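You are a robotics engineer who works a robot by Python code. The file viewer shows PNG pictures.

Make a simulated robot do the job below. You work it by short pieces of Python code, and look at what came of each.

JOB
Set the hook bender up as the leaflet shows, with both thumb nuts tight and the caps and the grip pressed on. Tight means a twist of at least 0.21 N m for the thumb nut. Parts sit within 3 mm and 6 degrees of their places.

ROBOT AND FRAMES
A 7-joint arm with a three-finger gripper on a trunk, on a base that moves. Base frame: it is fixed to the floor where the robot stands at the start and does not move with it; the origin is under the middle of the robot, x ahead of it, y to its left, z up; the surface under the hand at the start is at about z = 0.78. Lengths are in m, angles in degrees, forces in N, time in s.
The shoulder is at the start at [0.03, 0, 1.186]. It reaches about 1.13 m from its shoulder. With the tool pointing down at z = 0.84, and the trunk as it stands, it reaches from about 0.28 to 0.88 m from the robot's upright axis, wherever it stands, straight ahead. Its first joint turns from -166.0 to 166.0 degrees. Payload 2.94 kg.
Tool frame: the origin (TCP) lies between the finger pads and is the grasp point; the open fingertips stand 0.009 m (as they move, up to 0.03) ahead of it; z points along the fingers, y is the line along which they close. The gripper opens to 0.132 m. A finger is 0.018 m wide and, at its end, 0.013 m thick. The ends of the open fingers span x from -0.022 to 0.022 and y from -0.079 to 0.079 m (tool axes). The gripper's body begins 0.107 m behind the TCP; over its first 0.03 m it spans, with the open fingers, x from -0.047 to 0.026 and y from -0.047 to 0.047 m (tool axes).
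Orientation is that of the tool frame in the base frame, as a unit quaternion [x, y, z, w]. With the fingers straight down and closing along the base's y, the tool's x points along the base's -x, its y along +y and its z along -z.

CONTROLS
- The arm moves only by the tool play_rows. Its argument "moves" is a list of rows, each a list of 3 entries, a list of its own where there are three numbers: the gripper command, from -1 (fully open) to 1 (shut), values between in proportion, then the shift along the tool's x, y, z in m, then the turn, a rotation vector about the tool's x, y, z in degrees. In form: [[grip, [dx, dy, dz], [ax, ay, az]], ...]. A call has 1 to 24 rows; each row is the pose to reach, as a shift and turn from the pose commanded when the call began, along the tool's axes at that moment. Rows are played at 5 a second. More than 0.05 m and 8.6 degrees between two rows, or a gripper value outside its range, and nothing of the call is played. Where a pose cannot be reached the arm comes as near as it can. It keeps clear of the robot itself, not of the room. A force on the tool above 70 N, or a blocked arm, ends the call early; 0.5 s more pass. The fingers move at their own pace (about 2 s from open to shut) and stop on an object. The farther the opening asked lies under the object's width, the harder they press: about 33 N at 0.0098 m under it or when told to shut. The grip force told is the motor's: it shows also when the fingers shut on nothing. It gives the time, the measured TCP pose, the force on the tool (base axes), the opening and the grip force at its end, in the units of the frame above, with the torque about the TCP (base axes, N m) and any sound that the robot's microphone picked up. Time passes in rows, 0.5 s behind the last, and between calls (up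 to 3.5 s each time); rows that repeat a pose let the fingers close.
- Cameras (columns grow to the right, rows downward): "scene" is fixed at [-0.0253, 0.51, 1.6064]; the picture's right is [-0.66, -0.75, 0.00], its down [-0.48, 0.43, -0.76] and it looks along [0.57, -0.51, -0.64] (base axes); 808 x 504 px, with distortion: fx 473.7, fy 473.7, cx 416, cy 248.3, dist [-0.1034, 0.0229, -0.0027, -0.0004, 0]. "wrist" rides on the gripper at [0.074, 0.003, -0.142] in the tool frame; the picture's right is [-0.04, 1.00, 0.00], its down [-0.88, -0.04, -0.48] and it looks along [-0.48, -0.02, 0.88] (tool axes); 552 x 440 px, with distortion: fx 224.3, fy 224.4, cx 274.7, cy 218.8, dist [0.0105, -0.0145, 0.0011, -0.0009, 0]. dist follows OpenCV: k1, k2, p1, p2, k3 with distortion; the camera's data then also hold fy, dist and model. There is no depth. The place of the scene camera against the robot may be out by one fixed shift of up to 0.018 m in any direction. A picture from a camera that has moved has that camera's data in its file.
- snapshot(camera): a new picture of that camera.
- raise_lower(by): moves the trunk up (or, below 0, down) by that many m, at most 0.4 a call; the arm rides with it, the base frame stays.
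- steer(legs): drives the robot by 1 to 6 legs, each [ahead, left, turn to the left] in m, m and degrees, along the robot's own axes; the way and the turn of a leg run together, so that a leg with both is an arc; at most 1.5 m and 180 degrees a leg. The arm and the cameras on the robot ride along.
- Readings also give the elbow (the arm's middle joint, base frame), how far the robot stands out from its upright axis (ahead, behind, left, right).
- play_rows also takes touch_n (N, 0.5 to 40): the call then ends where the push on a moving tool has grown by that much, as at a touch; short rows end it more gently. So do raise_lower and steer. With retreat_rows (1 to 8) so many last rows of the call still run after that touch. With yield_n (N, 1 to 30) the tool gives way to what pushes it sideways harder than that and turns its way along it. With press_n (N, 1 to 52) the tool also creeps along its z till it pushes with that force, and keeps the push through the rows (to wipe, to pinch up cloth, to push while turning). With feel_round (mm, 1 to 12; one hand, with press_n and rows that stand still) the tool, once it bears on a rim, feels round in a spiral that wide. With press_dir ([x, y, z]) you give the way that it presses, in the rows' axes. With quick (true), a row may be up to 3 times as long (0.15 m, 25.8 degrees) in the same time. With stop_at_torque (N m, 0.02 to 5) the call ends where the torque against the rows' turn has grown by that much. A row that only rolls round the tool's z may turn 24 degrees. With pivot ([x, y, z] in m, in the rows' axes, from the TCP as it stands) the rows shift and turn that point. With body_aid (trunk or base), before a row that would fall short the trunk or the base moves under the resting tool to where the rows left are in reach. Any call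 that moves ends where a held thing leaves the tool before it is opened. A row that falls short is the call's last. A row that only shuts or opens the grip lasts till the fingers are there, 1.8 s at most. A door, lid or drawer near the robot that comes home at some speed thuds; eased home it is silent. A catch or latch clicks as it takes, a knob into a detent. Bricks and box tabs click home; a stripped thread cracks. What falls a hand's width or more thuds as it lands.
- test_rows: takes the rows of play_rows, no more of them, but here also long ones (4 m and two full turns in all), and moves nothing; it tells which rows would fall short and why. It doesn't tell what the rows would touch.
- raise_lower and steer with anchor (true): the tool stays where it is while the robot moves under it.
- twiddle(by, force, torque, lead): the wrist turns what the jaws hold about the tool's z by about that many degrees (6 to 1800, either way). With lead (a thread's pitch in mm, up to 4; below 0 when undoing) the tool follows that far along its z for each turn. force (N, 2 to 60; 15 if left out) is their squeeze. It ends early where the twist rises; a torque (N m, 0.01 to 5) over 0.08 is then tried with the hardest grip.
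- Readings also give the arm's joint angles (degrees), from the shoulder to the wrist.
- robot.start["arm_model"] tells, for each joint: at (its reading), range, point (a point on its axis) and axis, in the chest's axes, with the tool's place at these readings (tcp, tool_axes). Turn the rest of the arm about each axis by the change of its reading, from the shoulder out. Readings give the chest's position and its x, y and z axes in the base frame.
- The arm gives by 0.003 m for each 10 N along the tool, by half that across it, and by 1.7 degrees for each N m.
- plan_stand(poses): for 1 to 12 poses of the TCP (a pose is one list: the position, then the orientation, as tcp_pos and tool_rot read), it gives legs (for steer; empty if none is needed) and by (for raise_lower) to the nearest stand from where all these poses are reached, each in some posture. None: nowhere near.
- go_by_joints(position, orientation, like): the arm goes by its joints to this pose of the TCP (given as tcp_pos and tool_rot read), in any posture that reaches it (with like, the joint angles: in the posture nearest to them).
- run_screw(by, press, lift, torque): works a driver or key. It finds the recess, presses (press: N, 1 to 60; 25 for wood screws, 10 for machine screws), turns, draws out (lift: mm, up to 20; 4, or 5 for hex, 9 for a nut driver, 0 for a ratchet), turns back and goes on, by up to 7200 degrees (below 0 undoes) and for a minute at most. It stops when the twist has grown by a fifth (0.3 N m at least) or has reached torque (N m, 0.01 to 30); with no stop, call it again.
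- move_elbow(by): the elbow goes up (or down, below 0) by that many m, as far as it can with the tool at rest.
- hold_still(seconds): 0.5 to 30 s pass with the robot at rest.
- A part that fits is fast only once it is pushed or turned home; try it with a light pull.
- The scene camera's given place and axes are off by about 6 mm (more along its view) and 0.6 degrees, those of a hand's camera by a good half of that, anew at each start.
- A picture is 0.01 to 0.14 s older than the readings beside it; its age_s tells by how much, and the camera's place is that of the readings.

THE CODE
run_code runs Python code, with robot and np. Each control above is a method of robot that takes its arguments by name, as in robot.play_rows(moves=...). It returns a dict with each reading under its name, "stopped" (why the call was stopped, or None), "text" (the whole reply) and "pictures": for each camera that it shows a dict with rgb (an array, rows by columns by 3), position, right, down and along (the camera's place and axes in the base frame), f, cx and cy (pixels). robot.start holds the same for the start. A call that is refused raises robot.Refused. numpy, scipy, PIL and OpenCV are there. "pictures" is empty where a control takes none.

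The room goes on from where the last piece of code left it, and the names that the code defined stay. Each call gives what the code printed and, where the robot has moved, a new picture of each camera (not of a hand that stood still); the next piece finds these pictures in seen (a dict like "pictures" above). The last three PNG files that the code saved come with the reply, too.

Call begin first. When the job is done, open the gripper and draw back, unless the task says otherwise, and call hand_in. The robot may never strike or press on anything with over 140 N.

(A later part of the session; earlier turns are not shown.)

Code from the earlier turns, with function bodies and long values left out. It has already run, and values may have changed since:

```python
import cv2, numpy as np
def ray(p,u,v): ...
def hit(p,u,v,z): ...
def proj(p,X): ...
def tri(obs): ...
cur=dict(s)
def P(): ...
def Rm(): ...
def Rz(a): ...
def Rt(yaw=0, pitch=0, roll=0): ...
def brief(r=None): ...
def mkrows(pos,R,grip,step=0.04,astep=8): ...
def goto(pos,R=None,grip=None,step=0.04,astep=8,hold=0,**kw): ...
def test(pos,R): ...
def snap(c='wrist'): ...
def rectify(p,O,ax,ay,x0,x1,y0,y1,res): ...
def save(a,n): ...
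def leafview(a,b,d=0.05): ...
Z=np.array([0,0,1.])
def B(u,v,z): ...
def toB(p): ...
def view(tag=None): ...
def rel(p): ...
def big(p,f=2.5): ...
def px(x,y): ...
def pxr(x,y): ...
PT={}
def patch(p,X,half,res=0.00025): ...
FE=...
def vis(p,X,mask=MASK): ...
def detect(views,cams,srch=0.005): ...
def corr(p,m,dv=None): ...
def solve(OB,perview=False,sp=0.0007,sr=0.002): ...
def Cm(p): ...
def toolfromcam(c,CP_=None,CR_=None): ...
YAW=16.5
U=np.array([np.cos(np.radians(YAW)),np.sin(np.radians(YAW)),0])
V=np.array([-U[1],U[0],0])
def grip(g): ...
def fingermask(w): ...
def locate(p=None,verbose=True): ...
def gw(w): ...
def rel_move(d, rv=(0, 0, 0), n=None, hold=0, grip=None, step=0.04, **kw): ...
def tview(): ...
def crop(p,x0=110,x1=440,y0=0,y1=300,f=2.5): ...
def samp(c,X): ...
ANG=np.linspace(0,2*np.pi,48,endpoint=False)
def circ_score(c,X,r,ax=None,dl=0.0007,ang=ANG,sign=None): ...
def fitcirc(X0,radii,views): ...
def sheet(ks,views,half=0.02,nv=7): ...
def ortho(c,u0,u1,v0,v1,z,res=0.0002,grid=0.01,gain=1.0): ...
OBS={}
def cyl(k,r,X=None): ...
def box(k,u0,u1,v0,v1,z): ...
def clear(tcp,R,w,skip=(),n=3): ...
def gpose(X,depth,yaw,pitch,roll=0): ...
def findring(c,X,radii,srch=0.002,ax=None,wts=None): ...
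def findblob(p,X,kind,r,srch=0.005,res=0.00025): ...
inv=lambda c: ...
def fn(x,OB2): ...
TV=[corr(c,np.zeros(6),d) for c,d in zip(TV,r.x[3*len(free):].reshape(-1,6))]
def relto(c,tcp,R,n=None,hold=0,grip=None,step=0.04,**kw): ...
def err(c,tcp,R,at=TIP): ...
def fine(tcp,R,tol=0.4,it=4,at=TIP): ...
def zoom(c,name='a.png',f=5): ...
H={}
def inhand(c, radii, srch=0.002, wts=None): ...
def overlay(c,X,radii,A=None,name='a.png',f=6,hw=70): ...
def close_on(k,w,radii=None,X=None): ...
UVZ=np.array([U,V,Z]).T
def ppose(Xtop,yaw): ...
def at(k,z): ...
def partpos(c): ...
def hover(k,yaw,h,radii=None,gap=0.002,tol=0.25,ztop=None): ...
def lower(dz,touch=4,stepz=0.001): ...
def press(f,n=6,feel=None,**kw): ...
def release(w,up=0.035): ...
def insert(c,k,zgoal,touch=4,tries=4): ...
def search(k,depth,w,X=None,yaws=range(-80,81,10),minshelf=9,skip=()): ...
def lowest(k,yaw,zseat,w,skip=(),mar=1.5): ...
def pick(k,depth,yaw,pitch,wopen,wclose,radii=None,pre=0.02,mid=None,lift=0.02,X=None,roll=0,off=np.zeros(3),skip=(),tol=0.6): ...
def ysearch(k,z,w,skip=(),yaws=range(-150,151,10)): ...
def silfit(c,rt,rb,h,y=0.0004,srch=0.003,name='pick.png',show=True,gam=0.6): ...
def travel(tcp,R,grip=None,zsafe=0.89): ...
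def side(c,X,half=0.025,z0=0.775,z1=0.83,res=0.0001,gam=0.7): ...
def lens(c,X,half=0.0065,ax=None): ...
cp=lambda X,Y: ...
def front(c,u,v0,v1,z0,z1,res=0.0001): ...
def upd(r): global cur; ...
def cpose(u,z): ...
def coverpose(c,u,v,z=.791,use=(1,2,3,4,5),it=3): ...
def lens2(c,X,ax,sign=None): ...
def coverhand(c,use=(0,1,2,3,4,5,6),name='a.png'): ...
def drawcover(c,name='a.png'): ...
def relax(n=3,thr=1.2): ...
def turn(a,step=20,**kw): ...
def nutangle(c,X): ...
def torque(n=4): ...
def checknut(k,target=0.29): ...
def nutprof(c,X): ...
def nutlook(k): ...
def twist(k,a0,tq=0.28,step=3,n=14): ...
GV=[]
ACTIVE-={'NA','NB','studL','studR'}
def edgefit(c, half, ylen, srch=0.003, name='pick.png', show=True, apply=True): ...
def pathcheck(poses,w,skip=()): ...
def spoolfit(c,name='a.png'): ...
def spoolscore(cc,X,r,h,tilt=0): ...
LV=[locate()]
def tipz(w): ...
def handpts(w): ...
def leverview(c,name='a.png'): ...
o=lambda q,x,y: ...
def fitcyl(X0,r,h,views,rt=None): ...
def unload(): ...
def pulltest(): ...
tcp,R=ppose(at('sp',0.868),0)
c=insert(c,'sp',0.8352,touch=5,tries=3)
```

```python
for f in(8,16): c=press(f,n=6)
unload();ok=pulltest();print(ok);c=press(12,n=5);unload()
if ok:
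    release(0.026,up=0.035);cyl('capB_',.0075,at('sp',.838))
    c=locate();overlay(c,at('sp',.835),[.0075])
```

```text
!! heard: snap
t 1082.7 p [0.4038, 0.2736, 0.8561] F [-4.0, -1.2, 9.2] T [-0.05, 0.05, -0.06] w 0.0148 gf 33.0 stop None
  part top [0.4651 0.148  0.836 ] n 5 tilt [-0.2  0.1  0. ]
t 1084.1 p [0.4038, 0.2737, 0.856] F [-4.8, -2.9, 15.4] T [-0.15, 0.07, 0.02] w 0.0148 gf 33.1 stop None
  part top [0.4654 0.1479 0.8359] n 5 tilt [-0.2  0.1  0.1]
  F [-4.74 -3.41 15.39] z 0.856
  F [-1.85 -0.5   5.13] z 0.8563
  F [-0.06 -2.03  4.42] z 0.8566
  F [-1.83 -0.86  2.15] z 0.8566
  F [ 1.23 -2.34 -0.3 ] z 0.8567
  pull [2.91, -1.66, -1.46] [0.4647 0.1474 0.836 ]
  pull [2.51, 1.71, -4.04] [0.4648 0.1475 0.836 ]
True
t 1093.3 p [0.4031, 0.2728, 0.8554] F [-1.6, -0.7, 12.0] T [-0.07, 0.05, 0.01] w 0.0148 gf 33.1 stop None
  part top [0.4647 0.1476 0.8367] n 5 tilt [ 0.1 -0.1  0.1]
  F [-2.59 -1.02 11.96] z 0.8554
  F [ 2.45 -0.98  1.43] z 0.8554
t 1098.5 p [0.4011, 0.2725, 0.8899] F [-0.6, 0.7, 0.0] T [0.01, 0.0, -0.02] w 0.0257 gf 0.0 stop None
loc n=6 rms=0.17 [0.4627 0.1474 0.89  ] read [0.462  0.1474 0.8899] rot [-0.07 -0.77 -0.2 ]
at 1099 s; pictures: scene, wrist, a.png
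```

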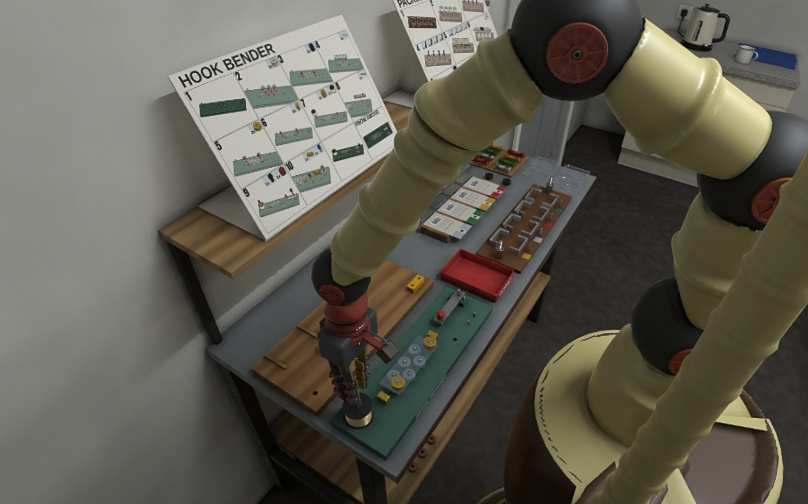

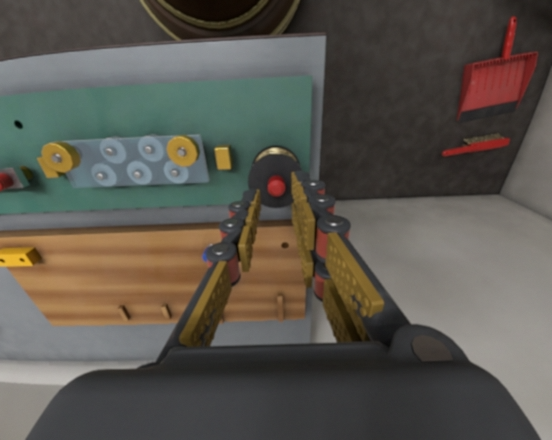

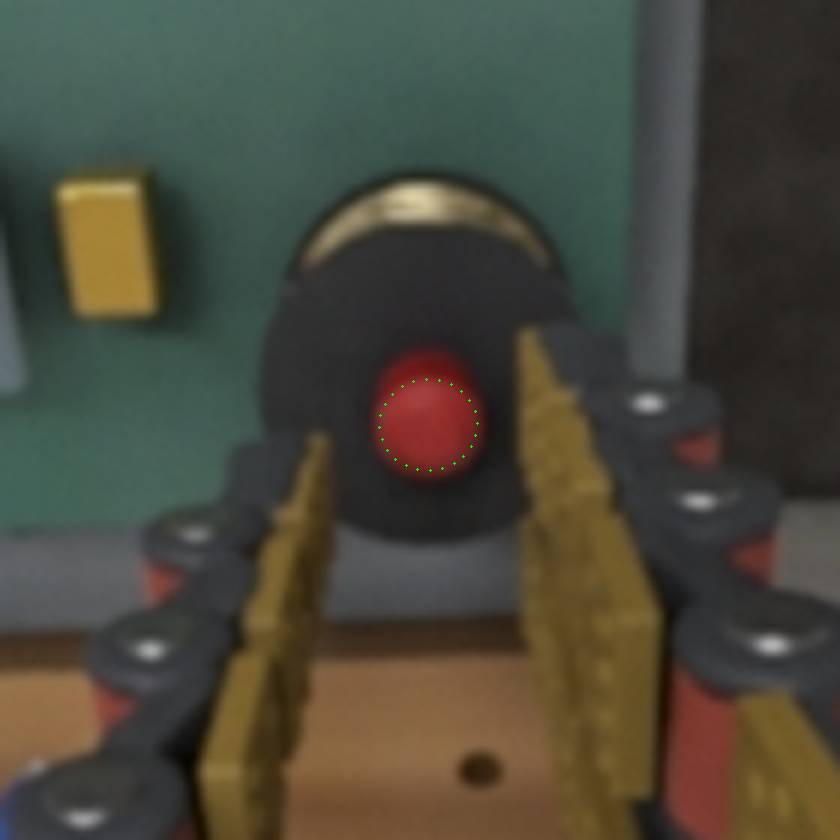

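```python
PT['grip']=fitcyl(B(.613,.056,.816),.008,.036,TV+GV+LV,rt=.0122)
ims=[]
for q in(TV[0],TV[1],TV[2],TV[3],GV[1],GV[2]):
    im=overlay(q,PT['grip'],[.0122],name=None,f=5,hw=45);u,v=proj(q,PT['grip'])[0];x0,y0=int(u)-45,max(0,int(v)-45)
    for p_ in proj(q,at('grip',.78)+.008*(np.cos(ANG[::2])[:,None]*U+np.sin(ANG[::2])[:,None]*V)): cv2.circle(im,(int((p_[0]-x0+.5)*5),int((p_[1]-y0+.5)*5)),1,(0,255,255),-1)
    ims.append(im)
save(np.vstack([np.hstack(ims[:3]),np.hstack(ims[3:])]),'b.png')
c=pick('grip',.0135,0,0.6,.038,.012,None,mid=0.021,pre=0.03,tol=0.8)
H['p'][1]=0.0004;silfit(c,.0122,.008,PT['grip'][2]-.780)
```

```text
[0.6121 0.0552 0.82  ] 14.013971328735352 7
grip ([(20.5, 'blue'), (84.2, 'rail3'), (109.9, 'spool_')], 'floor', 25.9, 'shelf', 12.7)
  n 0 err mm [1.3  1.08 1.27] deg [ 0.1   0.07 -0.25]
  n 0 err mm [ 1.16 -0.91  0.06] deg [0.01 0.14 0.08]
  n 0 err mm [-0.66  0.87 -0.62] deg [ 0.  -0.4  0.3]
  n 0 err mm [-0.07 -1.25  1.19] deg [ 0.22 -0.07 -0.25]
  n 0 err mm [-0.12 -0.07 -0.44] deg [-0.21  0.49 -0.31]
  at grasp (array([ 0.4652, -0.799 ,  0.4947]), array([-0.2752, -0.1278,  0.1534]))
t 1108.8 p [0.572, 0.2263, 0.8371] F [-0.2, -1.0, -0.9] T [-0.01, 0.02, 0.0] w 0.0245 gf 32.9 stop None
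loc n=0 rms=0.00 [0.6122 0.0548 0.837 ] read [0.6127 0.0545 0.8371] rot [ 0.02 -1.04 -0.17]
  expected mm [ 0.41  0.45 16.93]
t 1110.2 p [0.5698, 0.2266, 0.8566] F [0.4, 0.5, 1.1] T [0.02, 0.0, 0.02] w 0.0245 gf 32.5 stop None
  sil top -0.1 bottom 0.1 scores 6.7 7.1 in hand [ 0.41  0.4  16.93]
at 1110 s; pictures: scene, wrist, b.png, pick.png
```

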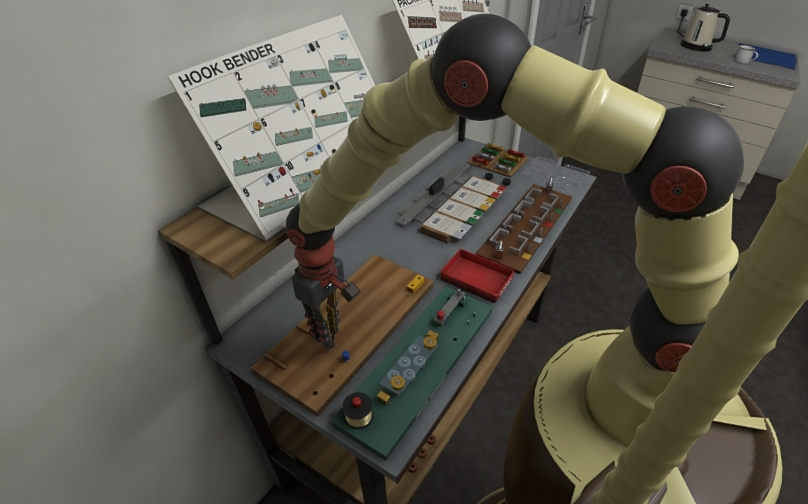

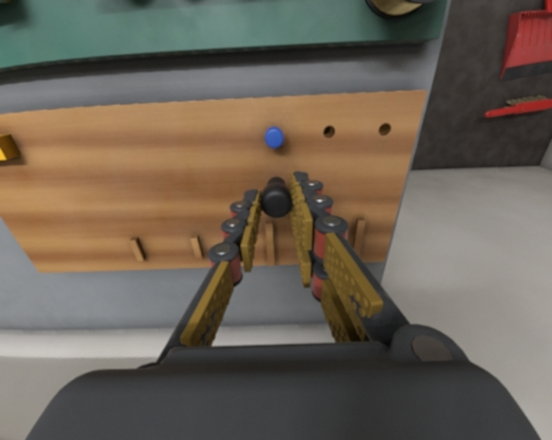

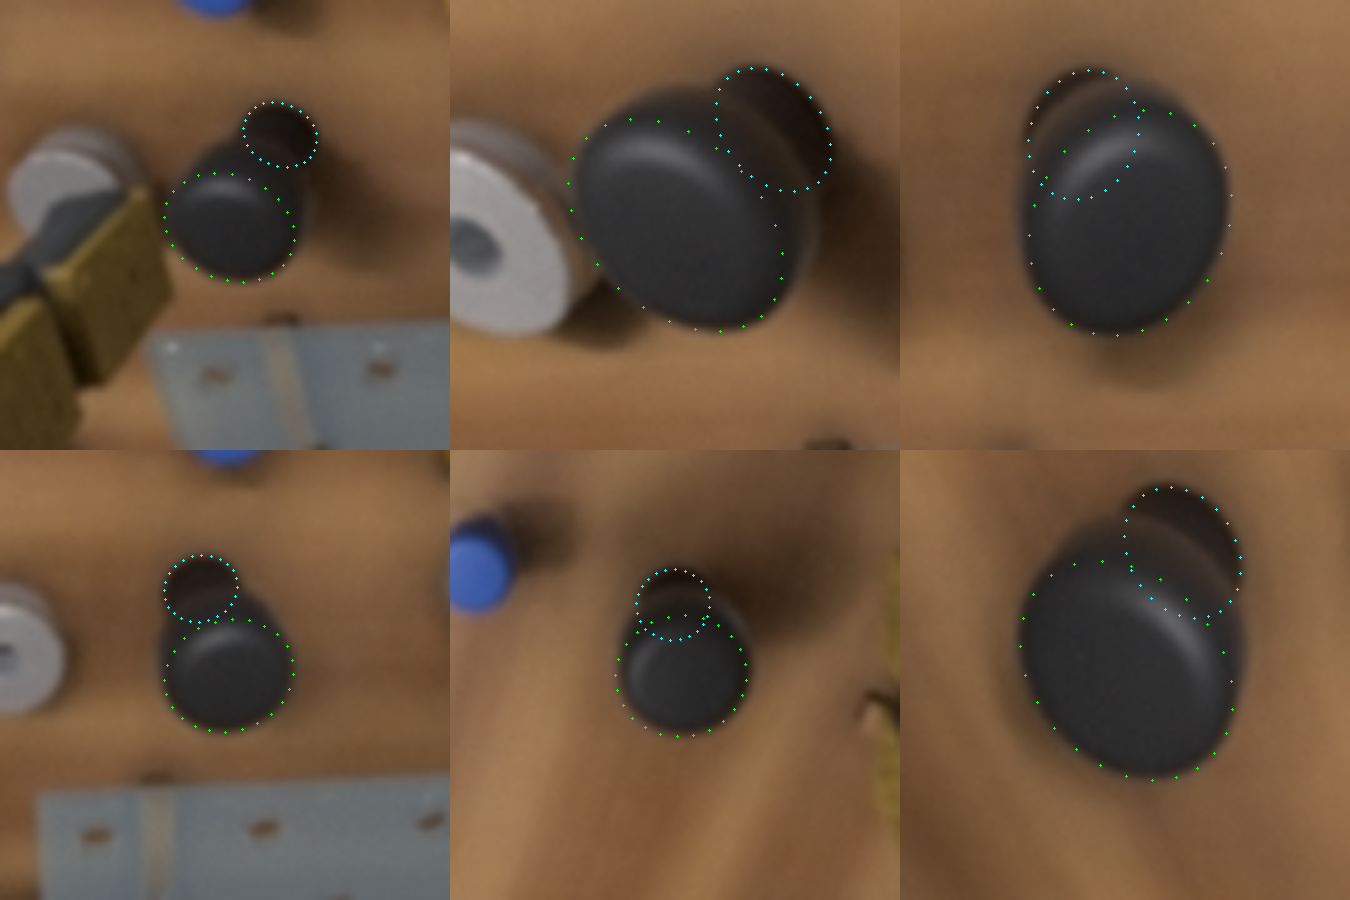

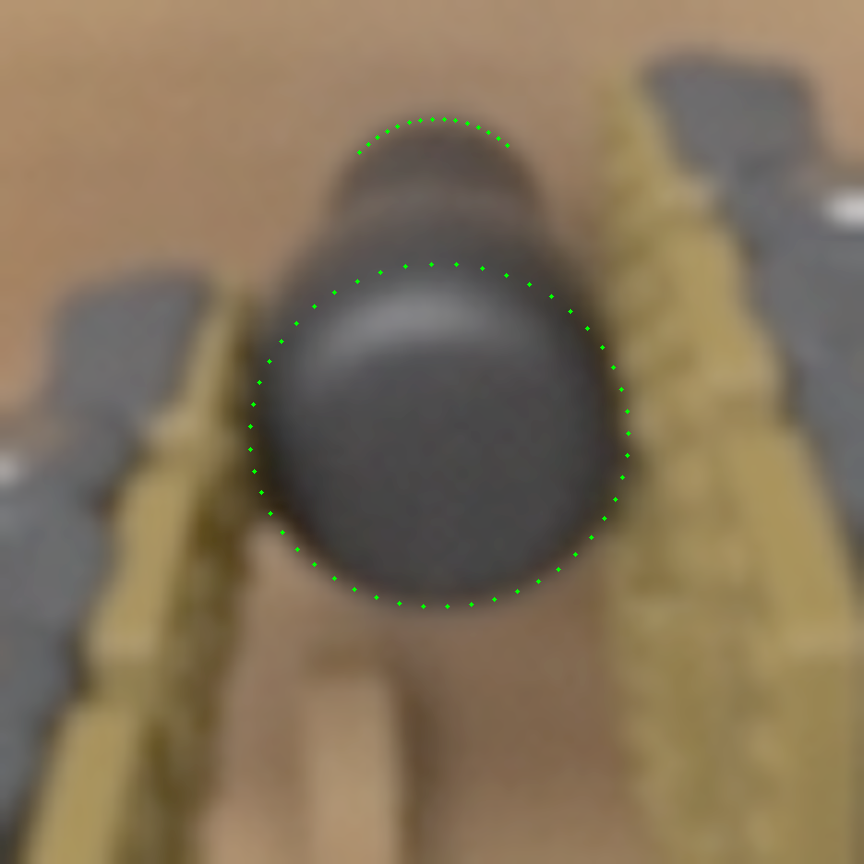

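```python
import inspect
print(brief())
print(H)
print(ACTIVE)
```

```text
t 1110.2 p [0.5698, 0.2266, 0.8566] F [0.4, 0.5, 1.1] T [0.02, 0.0, 0.02] w 0.0245 gf 32.5 stop None
None
{'p': array([0.0004, 0.0004, 0.0169]), 'R': array([[-0.9998, -0.003 , -0.018 ],
       [-0.003 ,  0.9999, -0.0004],
       [ 0.0181, -0.0004, -0.9999]])}
{'hole', 'Y1', 'r2', 'r1', 'r5', 'r4', 'Y2', 'r3', 'd1', 'd2'}
at 1110 s; pictures: none, as the robot has not moved
```

```python
print({k:np.round(toB(v),4).tolist() for k,v in PT.items()})
print(OBS)
for yw in (0,30,45,60,75,90):
    tcp,R=ppose(at('lp',0.8425),yw);print(yw,clear(tcp,R,0.036,skip=['lp']), toB(tcp))
```

```text
{'spoolpin': [0.4642, 0.1478, 0.8315], 'sqL': [0.4444, 0.0939, 0.7805], 'studL': [0.4318, 0.0607, 0.8151], 'r1': [0.4564, 0.0408, 0.7996], 'r2': [0.4314, 0.0208, 0.7995], 'r3': [0.4564, 0.0008, 0.7997], 'r4': [0.4314, -0.0192, 0.7996], 'r5': [0.4564, -0.0391, 0.7996], 'studR': [0.4318, -0.0588, 0.8169], 'sqR': [0.4444, -0.0919, 0.7804], 'hole': [0.4024, -0.1189, 0.7804], 'pivot': [0.453, -0.139, 0.8132], 'd1': [0.399, -0.1739, 0.7919], 'd2': [0.399, -0.204, 0.7916], 'stop': [0.438, -0.2231, 0.8052], 'RA': [0.6117, 0.1203, 0.7937], 'RB': [0.6203, 0.0111, 0.794], 'RC': [0.6267, -0.0391, 0.7939], 'RD': [0.5788, -0.0207, 0.7939], 'RE': [0.6538, -0.1086, 0.7939], 'NA': [0.5805, -0.0908, 0.7961], 'NB': [0.5764, -0.1533, 0.7962], 'bush': [0.6219, -0.0941, 0.7939], 'capA': [0.6191, -0.1391, 0.7937], 'blue': [0.5687, 0.0557, 0.803], 'grip': [0.6121, 0.0552, 0.82], 'GA': [0.5694, 0.106, 0.7977], 'Y1': [0.5661, -0.1969, 0.7963], 'Y2': [0.566, -0.2269, 0.7962], 'spool': [0.6695, -0.1985, 0.8218], 'levh': [0.6888, -0.0325, 0.7959], 'levp': [0.6877, -0.117, 0.8127], 'capB': [0.619, -0.1811, 0.7939], 'GB': [0.5694, 0.1559, 0.7977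], 'SA': [0.6024, 0.1616, 0.7944], 'SB': [0.6028, -0.2141, 0.795], 'sL': [0.4316, 0.0608, 0.819], 'sR': [0.4317, -0.059, 0.819], 'cov': [0.4441, 0.0009, 0.8245], 'lev': [0.6895, -0.0762, 0.796], 'piv': [0.4532, -0.139, 0.8135], 'lp': [0.4536, -0.2236, 0.8191], 'sp': [0.4643, 0.1478, 0.8318]}
{'blue': ('c', np.float64(0.5687), np.float64(0.05569999999999999), 0.008, np.float64(0.803)), 'spoolpin': ('c', np.float64(0.4641964059808547), np.float64(0.14777857083980392), 0.004, np.float64(0.8314704313353793)), 'studL': ('c', np.float64(0.4314), np.float64(0.06080000000000002), 0.004, np.float64(0.819)), 'studR': ('c', np.float64(0.4314), np.float64(-0.05920000000000001), 0.004, np.float64(0.819)), 'pivot': ('c', np.float64(0.4529999823184205), np.float64(-0.13896986190161634), 0.004, np.float64(0.8132003353484757)), 'd1': ('c', np.float64(0.39895179553046745), np.float64(-0.17394562314143452), 0.003, np.float64(0.7918592057249212)), 'd2': ('c', np.float64(0.39900446133323714), np.float64(-0.20401601018377388), 0.003, np.float64(0.7915953726690157)), 'stop': ('c', np.float64(0.4380339425146345), np.float64(-0.22310441797532615), 0.003, np.float64(0.8051609323371444)), 'r1': ('c', np.float64(0.45635810550562017), np.float64(0.04076650467868519), 0.004, np.float64(0.7996219133429951)), 'r2': ('c', np.float64(0.43140185920628876), np.float64(0.020837672483185434), 0.004, np.float64(0.7994830659389582)), 'r3': ('c', np.float64(0.45636637432508986), np.float64(0.0008272273020563698), 0.004, np.float64(0.7997236037028314)), 'r4': ('c', np.float64(0.4314042311736583), np.float64(-0.01917306159743887), 0.004, np.float64(0.7995860922847499)), 'r5': ('c', np.float64(0.4563675683324576), np.float64(-0.03914984062065192), 0.004, np.float64(0.7995680106087653)), 'levp': ('c', np.float64(0.69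), np.float64(-0.11650000000000002), 0.004, np.float64(0.815)), 'Y': ('b', 0.5660000000000001, -0.212, (0.009999999999999953, 0.024999999999999994), 0.7963), 'rail3': ('b', 0.6895, -0.0435, (0.015499999999999958, 0.0034999999999999996), 0.789), 'rail4': ('b', 0.6895, -0.1095, (0.015499999999999958, 0.003500000000000003), 0.789), 'block': ('b', 0.45325, -0.22275, (0.02074999999999999, 0.010250000000000009), 0.7944), 'redtray': ('b', 0.46, -0.3275, (0.09000000000000002, 0.0625), 0.8), 'RD_': ('c', np.float64(0.45636637432508986), np.float64(0.0008272273020563698), 0.013, np.float64(0.7944)), 'RC_': ('c', np.float64(0.45635810550562017), np.float64(0.04076650467868519), 0.013, np.float64(0.7944)), 'RA_': ('c', np.float64(0.4563675683324576), np.float64(-0.03914984062065192), 0.013, np.float64(0.7944)), 'RB_': ('c', np.float64(0.43140185920628876), np.float64(0.020837672483185434), 0.013, np.float64(0.7944)), 'RE_': ('c', np.float64(0.4314042311736583), np.float64(-0.01917306159743887), 0.013, np.float64(0.7944)), 'SB_': ('c', np.float64(0.4314), np.float64(-0.05920000000000001), 0.007, np.float64(0.7954)), 'SA_': ('c', np.float64(0.4314), np.float64(0.06080000000000002), 0.007, np.float64(0.7954)), 'cover_': ('b', 0.444, 0.0010000000000000009, (0.02400000000000002, 0.074), 0.8012), 'NA_': ('c', np.float64(0.4316), np.float64(0.0608), 0.0142, np.float64(0.817)), 'NB_': ('c', np.float64(0.4317), np.float64(-0.05900000000000001), 0.0142, np.float64(0.817)), 'GB_': ('b', 0.4444, 0.09390000000000001, (0.01100000000000001, 0.006999999999999999), 0.7984), 'GA_': ('b', 0.4444, -0.09190000000000001, (0.01100000000000001, 0.006999999999999999), 0.7984), 'bush_': ('c', np.float64(0.4529999823184205), np.float64(-0.13896986190161634), 0.008, np.float64(0.7944)), 'spool_': ('c', np.float64(0.4641964059808547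), np.float64(0.14777857083980392), 0.0275, np.float64(0.821)), 'lever_': ('b', 0.4535, -0.1827, (0.01150000000000001, 0.05629999999999999), 0.8024), 'lp': ('c', np.float64(0.45355114600220775), np.float64(-0.22356675081029925), 0.004, np.float64(0.8191093274123082)), 'capA_': ('c', np.float64(0.45320000000000005), np.float64(-0.139), 0.0075, np.float64(0.82)), 'capB_': ('c', np.float64(0.4643), np.float64(0.1478), 0.0075, np.float64(0.838))}
0 ([(27.1, 'lever_'), (28.1, 'stop'), (31.2, 'redtray')], 'floor', 48.9, 'shelf', 169.8) [ 0.4537 -0.224   0.8594]
30 ([(25.1, 'stop'), (27.3, 'lever_'), (31.3, 'redtray')], 'floor', 48.9, 'shelf', 169.2) [ 0.4538 -0.2239  0.8594]
45 ([(24.6, 'stop'), (27.3, 'lever_'), (32.5, 'redtray')], 'floor', 48.9, 'shelf', 168.7) [ 0.4539 -0.2238  0.8594]
60 ([(24.4, 'stop'), (27.2, 'lever_'), (34.9, 'redtray')], 'floor', 48.9, 'shelf', 168.0) [ 0.4539 -0.2237  0.8594]
75 ([(24.5, 'stop'), (27.5, 'lever_'), (35.1, 'block')], 'floor', 48.9, 'shelf', 167.2) [ 0.454  -0.2236  0.8594]
90 ([(24.5, 'stop'), (27.7, 'lever_'), (35.1, 'block')], 'floor', 48.9, 'shelf', 166.3) [ 0.4539 -0.2235  0.8594]
at 1110 s; pictures: none, as the robot has not moved
```

```python
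rel_move(0.014*Z-0.005*U,n=3,hold=1)
rel_move(0.04*Z-0.03*U,n=4,hold=1);brief()
tcp,R=ppose(at('lp',0.895),60)
goto(tcp,R,hold=2);brief()
c=locate()
tcp,R=ppose(at('lp',0.8191+0.040+0.008),60);relto(c,tcp,R,n=5,hold=3)
c=locate();print(partpos(c))
silfit(c,.0122,.008,.040)
save(cv2.resize(c['rgb'],None,fx=2,fy=2,interpolation=cv2.INTER_CUBIC),'w.png')
```

```text
t 1113.1 p [0.5384, 0.2173, 0.911] F [0.2, 0.4, 0.2] T [0.01, 0.02, -0.01] w 0.0245 gf 32.9 stop None
t 1115.5 p [0.498, -0.0848, 0.9112] F [0.3, 0.8, -0.8] T [-0.03, 0.0, -0.02] w 0.0245 gf 32.6 stop None
loc n=3 rms=0.06 [ 0.4544 -0.2227  0.911 ] read [ 0.4534 -0.2227  0.9112] rot [ -0.78  -0.78 -60.38]
loc n=3 rms=0.15 [ 0.4534 -0.2253  0.8841] read [ 0.4523 -0.225   0.8845] rot [ -0.8   -0.82 -60.35]
[ 0.453  -0.2252  0.8671]
  sil top -0.1 bottom 0.2 scores 7.8 6.9 in hand [ 0.45  0.4  16.93]
at 1117 s; pictures: scene, wrist, pick.png, w.png
```

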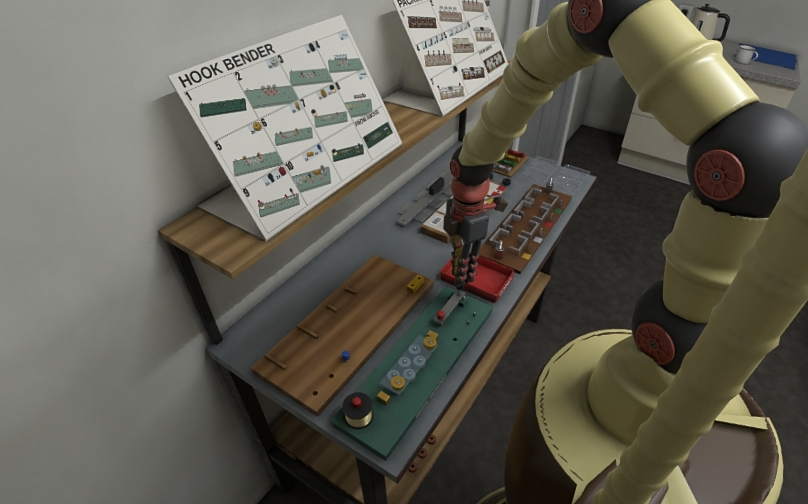

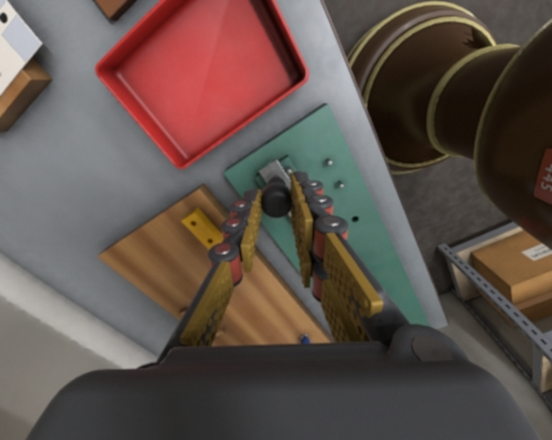

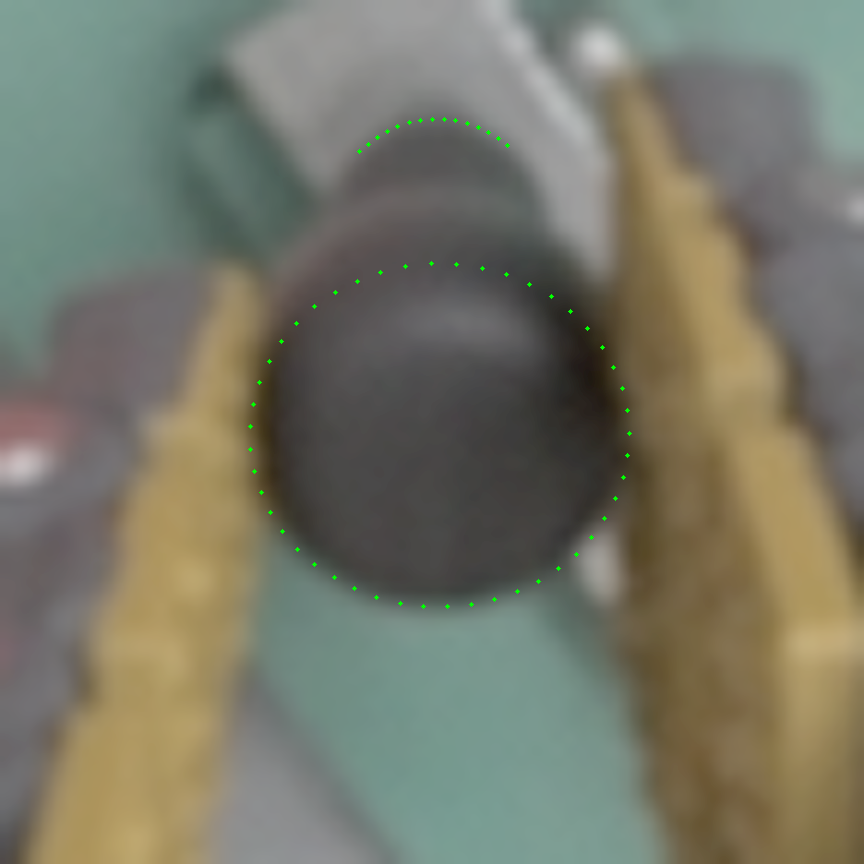

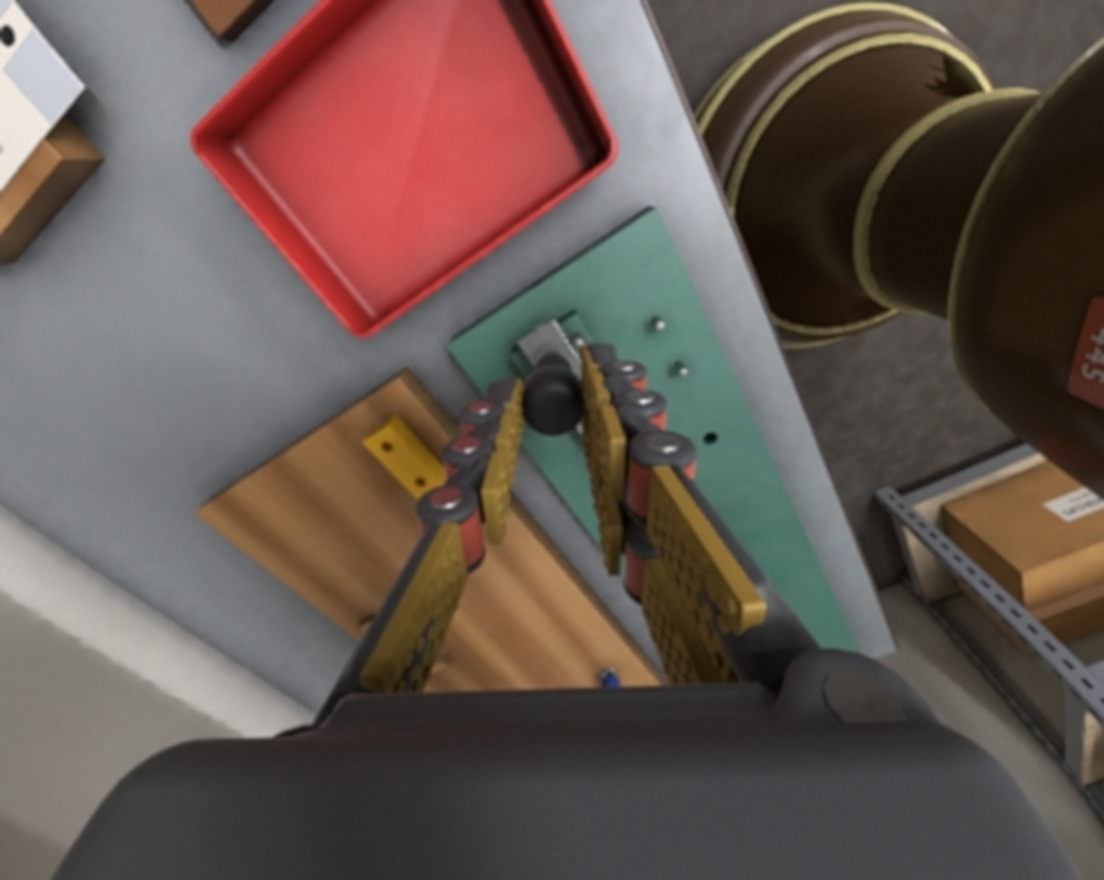

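```python
tcp,R=ppose(at('lp',0.8191+0.040+0.002),60);relto(c,tcp,R,n=3,hold=3)
c=fine(tcp,R,tol=0.25,it=5,at=H['p'][2]+0.040)
print(partpos(c))
for k in ['Y1','Y2','d1','d2','hole']:
    X,sc=findblob(c,PT[k],*FE[k],0.003);print(k,None if X is None else np.round((toB(X)-toB(PT[k]))*1e3,2),sc)
```

```text
n 3 err mm [ 0.57 -0.84  0.  ] deg [-0.31 -0.06 -0.25]
  n 3 err mm [0.95 0.38 0.68] deg [ 0.03 -0.31  0.2 ]
  n 3 err mm [-0.24 -0.36 -0.06] deg [ 0.45  0.04 -0.27]
  n 3 err mm [ 0.35 -0.08  0.5 ] deg [-0.28  0.12  0.16]
  n 3 err mm [ 0.12  0.19 -0.04] deg [ 0.01 -0.14  0.19]
[ 0.4536 -0.2234  0.8611]
Y1 [-0.15 -0.26  0.  ] 0.9817217
Y2 [0.12 0.11 0.  ] 0.98488045
d1 [-0.04 -0.2   0.  ] 0.9314003
d2 [-0.06  0.05  0.  ] 0.9559473
hole [-0.02 -0.43  0.  ] 0.98398924
at 1122 s; pictures: scene, wrist
```

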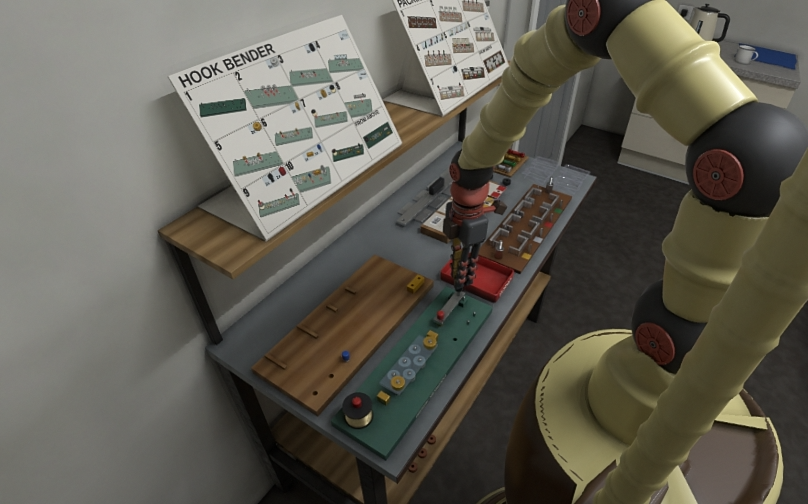

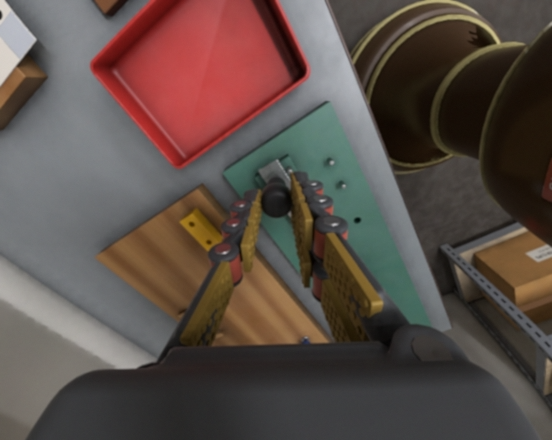

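```python
c=insert(c,'lp',0.8435,tries=2)
silfit(c,.0122,.008,.040)
```

```text
t 1126.1 p [0.4974, -0.0856, 0.86] F [0.4, -0.7, -0.9] T [0.01, -0.01, -0.01] w 0.0245 gf 33.3 stop None
  part top [ 0.4527 -0.2234  0.8421] n 3
  sil top -0.1 bottom 0.2 scores 6.8 4.7 in hand [ 0.51  0.4  16.92]
at 1126 s; pictures: scene, wrist, pick.png
```

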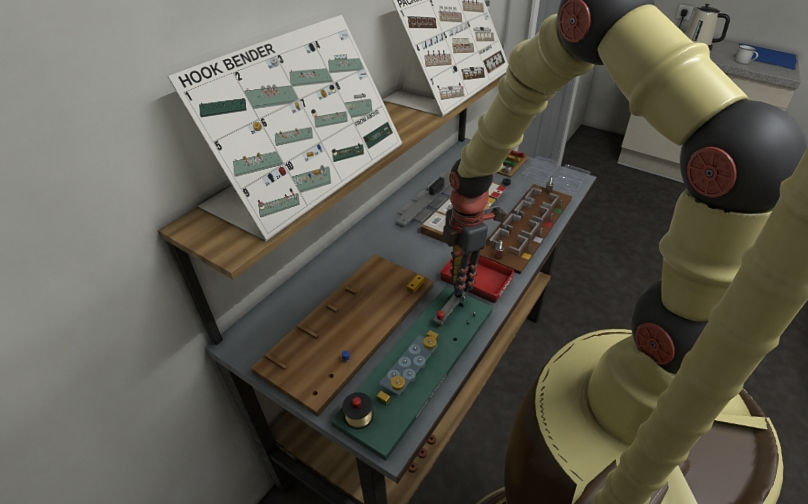

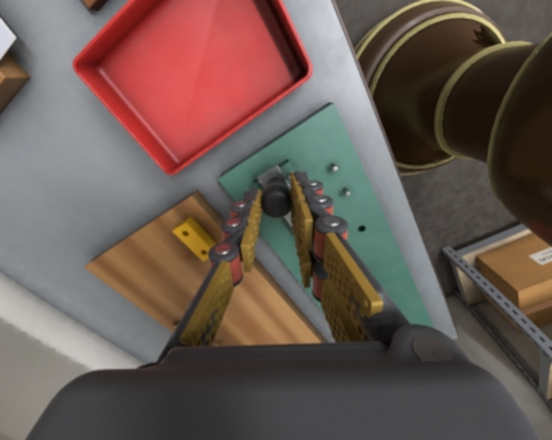

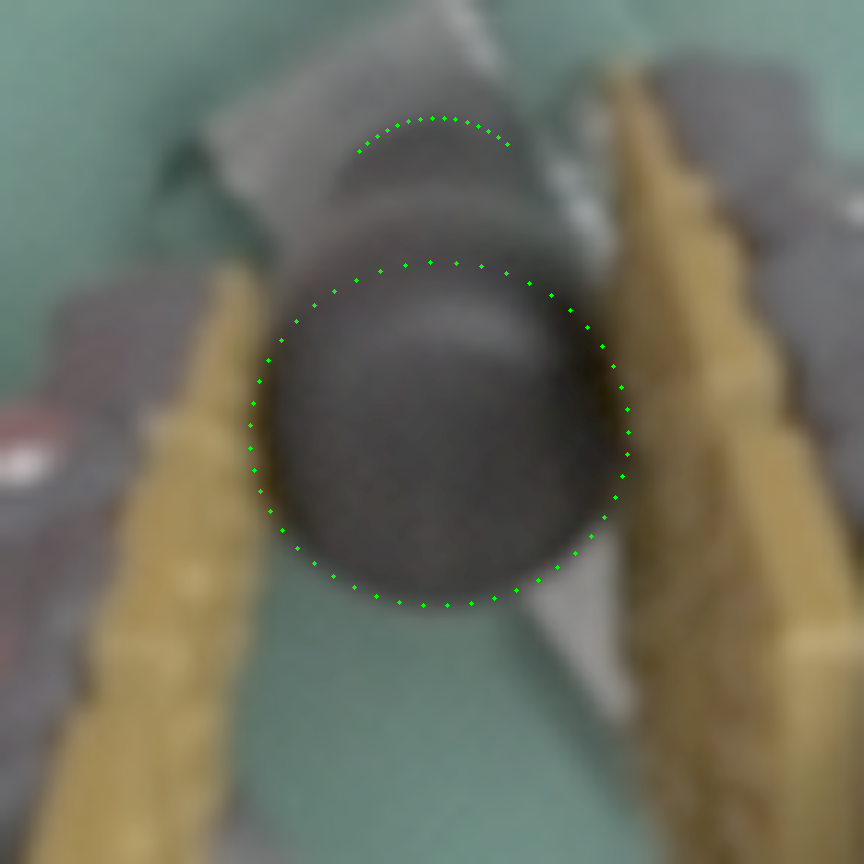

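```python
c=press(8)
c=press(16)
```

```text
!! heard: snap
t 1127.4 p [0.4982, -0.0864, 0.8587] F [-2.5, 0.2, 7.7] T [0.0, 0.08, 0.03] w 0.0245 gf 32.2 stop None
  part top [ 0.4534 -0.2241  0.842 ] n 3 tilt [ 0.  -0.  60.3]
t 1128.8 p [0.4984, -0.0864, 0.8587] F [-4.6, 0.5, 16.8] T [0.02, 0.12, 0.05] w 0.0245 gf 33.0 stop None
  part top [ 0.4536 -0.2241  0.842 ] n 3 tilt [ 0.1  0.  60.3]
at 1129 s; pictures: scene, wrist
```

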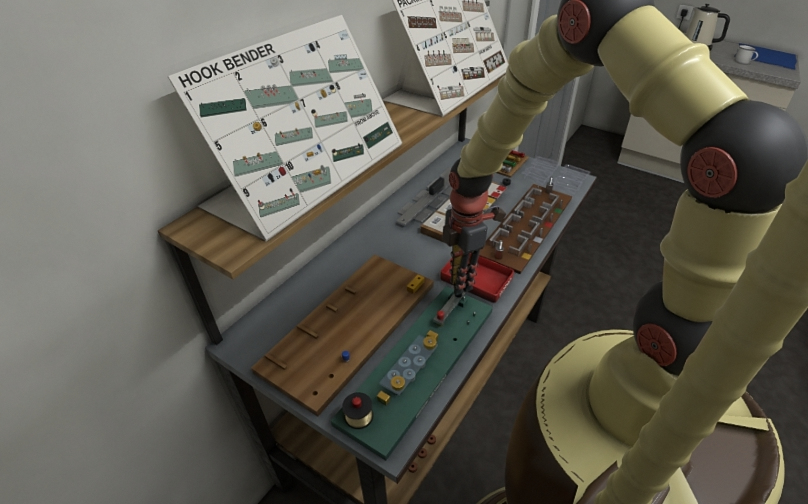

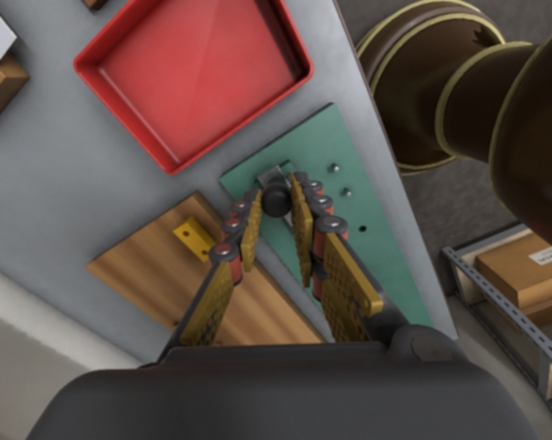

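```python
unload()
c=locate(verbose=False);print(partpos(c))
release(0.038,up=0.04)
cyl
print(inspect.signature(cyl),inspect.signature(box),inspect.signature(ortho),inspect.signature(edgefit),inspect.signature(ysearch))
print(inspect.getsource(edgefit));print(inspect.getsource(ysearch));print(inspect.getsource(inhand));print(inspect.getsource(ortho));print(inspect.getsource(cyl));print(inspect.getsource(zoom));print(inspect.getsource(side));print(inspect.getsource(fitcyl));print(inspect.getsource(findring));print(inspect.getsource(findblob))
print(FE)
```

```text
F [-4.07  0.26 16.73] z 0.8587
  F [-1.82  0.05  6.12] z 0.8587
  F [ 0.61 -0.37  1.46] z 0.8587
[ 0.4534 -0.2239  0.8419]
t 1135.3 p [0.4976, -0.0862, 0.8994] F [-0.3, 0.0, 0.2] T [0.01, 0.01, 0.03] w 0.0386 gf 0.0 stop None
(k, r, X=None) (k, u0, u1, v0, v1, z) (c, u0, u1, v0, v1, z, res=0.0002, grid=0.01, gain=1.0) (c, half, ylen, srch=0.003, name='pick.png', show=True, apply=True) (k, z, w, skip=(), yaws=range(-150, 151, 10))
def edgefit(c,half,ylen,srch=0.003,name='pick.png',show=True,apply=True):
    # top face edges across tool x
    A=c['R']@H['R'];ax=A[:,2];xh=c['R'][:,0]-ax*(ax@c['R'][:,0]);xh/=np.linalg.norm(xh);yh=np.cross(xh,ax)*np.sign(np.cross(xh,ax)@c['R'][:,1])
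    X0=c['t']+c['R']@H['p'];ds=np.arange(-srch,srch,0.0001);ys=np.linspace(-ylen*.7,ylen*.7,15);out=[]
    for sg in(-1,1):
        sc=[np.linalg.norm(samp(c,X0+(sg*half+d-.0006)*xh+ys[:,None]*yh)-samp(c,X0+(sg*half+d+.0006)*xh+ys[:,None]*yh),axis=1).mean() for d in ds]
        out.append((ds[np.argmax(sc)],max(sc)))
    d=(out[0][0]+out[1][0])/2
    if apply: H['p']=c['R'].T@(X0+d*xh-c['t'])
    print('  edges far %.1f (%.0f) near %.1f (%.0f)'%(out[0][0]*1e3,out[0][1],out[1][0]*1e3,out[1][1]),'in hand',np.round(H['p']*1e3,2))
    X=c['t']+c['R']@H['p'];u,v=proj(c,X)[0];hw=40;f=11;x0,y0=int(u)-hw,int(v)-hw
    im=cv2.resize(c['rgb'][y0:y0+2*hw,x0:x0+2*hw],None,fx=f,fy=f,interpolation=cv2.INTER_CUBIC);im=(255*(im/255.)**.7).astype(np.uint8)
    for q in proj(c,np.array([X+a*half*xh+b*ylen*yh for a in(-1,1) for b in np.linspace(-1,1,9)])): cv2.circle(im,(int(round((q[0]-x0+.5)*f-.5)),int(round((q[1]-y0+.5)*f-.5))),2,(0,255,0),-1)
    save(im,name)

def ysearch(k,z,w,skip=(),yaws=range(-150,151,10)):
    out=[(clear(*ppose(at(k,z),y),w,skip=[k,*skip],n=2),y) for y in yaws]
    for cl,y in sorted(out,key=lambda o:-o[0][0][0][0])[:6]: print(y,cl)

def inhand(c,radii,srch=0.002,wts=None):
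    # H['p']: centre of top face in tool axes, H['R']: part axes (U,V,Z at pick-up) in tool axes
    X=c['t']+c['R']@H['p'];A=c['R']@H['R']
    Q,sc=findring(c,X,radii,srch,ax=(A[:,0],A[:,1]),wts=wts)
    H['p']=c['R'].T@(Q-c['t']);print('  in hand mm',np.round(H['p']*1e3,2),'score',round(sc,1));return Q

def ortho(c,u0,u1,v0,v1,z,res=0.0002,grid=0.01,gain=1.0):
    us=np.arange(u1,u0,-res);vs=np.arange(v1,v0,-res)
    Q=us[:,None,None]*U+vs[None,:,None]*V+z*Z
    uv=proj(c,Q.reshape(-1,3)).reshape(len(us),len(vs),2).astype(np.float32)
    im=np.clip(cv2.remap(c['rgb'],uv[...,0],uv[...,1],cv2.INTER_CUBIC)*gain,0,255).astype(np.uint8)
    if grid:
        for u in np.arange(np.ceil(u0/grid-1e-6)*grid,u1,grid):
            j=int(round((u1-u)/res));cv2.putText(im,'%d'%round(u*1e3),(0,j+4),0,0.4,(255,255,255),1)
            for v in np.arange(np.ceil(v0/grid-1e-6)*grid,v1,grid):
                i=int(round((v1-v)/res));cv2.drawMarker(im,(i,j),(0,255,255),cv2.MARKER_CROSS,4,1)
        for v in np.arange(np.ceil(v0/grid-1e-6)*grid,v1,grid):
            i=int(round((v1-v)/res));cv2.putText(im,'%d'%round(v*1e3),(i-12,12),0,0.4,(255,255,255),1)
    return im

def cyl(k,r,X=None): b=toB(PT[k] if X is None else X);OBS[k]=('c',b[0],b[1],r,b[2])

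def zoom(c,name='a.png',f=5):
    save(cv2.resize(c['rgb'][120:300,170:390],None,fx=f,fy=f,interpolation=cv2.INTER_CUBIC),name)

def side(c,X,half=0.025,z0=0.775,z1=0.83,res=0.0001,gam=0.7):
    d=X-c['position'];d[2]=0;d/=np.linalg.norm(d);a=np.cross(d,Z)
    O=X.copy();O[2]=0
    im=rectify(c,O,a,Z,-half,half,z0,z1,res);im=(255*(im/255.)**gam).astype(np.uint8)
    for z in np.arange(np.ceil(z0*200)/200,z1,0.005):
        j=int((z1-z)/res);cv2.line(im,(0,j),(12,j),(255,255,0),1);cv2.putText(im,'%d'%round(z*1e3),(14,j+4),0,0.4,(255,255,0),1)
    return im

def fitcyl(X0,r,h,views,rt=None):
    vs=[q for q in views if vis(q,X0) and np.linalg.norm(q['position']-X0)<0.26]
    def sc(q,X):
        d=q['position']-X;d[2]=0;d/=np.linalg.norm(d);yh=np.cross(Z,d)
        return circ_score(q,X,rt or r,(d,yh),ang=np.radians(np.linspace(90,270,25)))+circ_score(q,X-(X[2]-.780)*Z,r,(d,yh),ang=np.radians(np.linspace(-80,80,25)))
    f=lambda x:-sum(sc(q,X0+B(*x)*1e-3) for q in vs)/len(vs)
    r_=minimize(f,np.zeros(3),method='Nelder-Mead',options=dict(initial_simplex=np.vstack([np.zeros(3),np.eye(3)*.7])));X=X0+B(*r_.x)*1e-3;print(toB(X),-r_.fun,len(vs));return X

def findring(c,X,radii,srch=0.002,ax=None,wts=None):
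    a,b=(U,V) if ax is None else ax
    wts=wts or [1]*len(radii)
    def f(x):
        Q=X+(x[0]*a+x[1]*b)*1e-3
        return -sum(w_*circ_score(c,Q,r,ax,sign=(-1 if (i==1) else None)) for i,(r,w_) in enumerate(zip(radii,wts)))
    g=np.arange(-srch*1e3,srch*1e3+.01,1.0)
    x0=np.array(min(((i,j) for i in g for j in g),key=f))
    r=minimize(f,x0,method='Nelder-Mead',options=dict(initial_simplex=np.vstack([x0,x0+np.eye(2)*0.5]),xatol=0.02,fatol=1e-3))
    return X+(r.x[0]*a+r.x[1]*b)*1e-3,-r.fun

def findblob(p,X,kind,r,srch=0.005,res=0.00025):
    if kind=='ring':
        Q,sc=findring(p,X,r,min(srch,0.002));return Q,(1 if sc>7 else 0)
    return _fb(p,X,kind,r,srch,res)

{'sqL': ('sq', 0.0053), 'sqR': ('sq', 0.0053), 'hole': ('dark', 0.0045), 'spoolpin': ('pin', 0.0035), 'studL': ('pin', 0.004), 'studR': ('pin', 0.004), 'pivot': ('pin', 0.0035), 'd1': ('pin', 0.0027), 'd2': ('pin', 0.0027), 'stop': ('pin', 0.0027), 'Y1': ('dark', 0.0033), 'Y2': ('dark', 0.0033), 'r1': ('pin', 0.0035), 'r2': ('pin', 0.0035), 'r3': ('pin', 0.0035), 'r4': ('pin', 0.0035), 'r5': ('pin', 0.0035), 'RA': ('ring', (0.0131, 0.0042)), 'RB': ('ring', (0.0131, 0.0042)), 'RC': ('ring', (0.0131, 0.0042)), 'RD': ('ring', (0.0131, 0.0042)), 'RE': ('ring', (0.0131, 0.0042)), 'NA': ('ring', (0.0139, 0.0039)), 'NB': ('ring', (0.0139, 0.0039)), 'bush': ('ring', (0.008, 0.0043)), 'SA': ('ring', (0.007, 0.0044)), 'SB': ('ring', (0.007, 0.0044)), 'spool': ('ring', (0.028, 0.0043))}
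at 1135 s; pictures: scene, wrist
```

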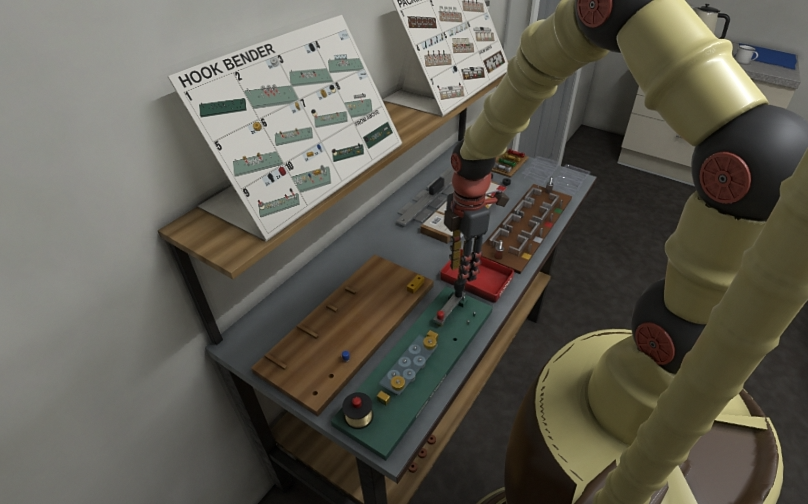

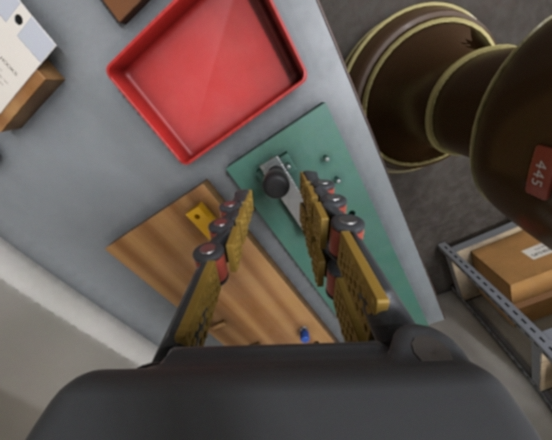

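```python
OBS['grip_']=('c',0.4535,-0.2238,0.0125,0.847)
import os,glob
print(sorted(glob.glob('*.png')))
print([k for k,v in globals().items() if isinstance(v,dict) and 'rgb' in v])
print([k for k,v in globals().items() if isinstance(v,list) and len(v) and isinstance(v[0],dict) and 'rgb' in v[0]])
PT['Y']=(PT['Y1']+PT['Y2'])/2
PT['D']=(PT['d1']+PT['d2'])/2
for yw,w in((0,0.062),(90,0.034),(-90,0.034)):
    tcp,R=gpose(PT['Y'],0.011,yw,0);print('pick',yw,clear(tcp,R,w,skip=['Y']))
    tcp,R=gpose(at('D',0.7967),0.011,yw,0);print('place',yw,clear(tcp,R,w,skip=['Y','d1','d2']))
goto(B(0.50,-0.19,0.91),Rt(YAW+0),hold=2)
c=locate();cA=c
save(np.hstack([ortho(c,0.54,0.60,-0.25,-0.17,0.7963,res=0.00012),ortho(c,0.37,0.43,-0.23,-0.15,0.792,res=0.00012)]),'a.png')
```

```text
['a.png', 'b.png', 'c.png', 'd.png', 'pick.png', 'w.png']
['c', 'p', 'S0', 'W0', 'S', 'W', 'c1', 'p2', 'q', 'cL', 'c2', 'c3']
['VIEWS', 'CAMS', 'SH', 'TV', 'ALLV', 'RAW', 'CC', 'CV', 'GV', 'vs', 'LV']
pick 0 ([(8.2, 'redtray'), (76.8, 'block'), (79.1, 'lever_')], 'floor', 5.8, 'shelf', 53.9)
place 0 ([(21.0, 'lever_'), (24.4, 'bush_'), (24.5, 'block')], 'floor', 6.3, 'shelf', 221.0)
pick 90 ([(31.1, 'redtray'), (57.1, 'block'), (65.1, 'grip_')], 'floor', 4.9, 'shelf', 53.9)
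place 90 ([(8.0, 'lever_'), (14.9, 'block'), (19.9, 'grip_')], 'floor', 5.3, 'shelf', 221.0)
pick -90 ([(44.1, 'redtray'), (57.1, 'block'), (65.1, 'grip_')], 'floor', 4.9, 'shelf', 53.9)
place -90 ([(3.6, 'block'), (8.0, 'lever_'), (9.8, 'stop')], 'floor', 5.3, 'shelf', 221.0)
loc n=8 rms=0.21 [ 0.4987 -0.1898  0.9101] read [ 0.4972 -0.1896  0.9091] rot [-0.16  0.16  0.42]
at 1137 s; pictures: scene, wrist, a.png
```

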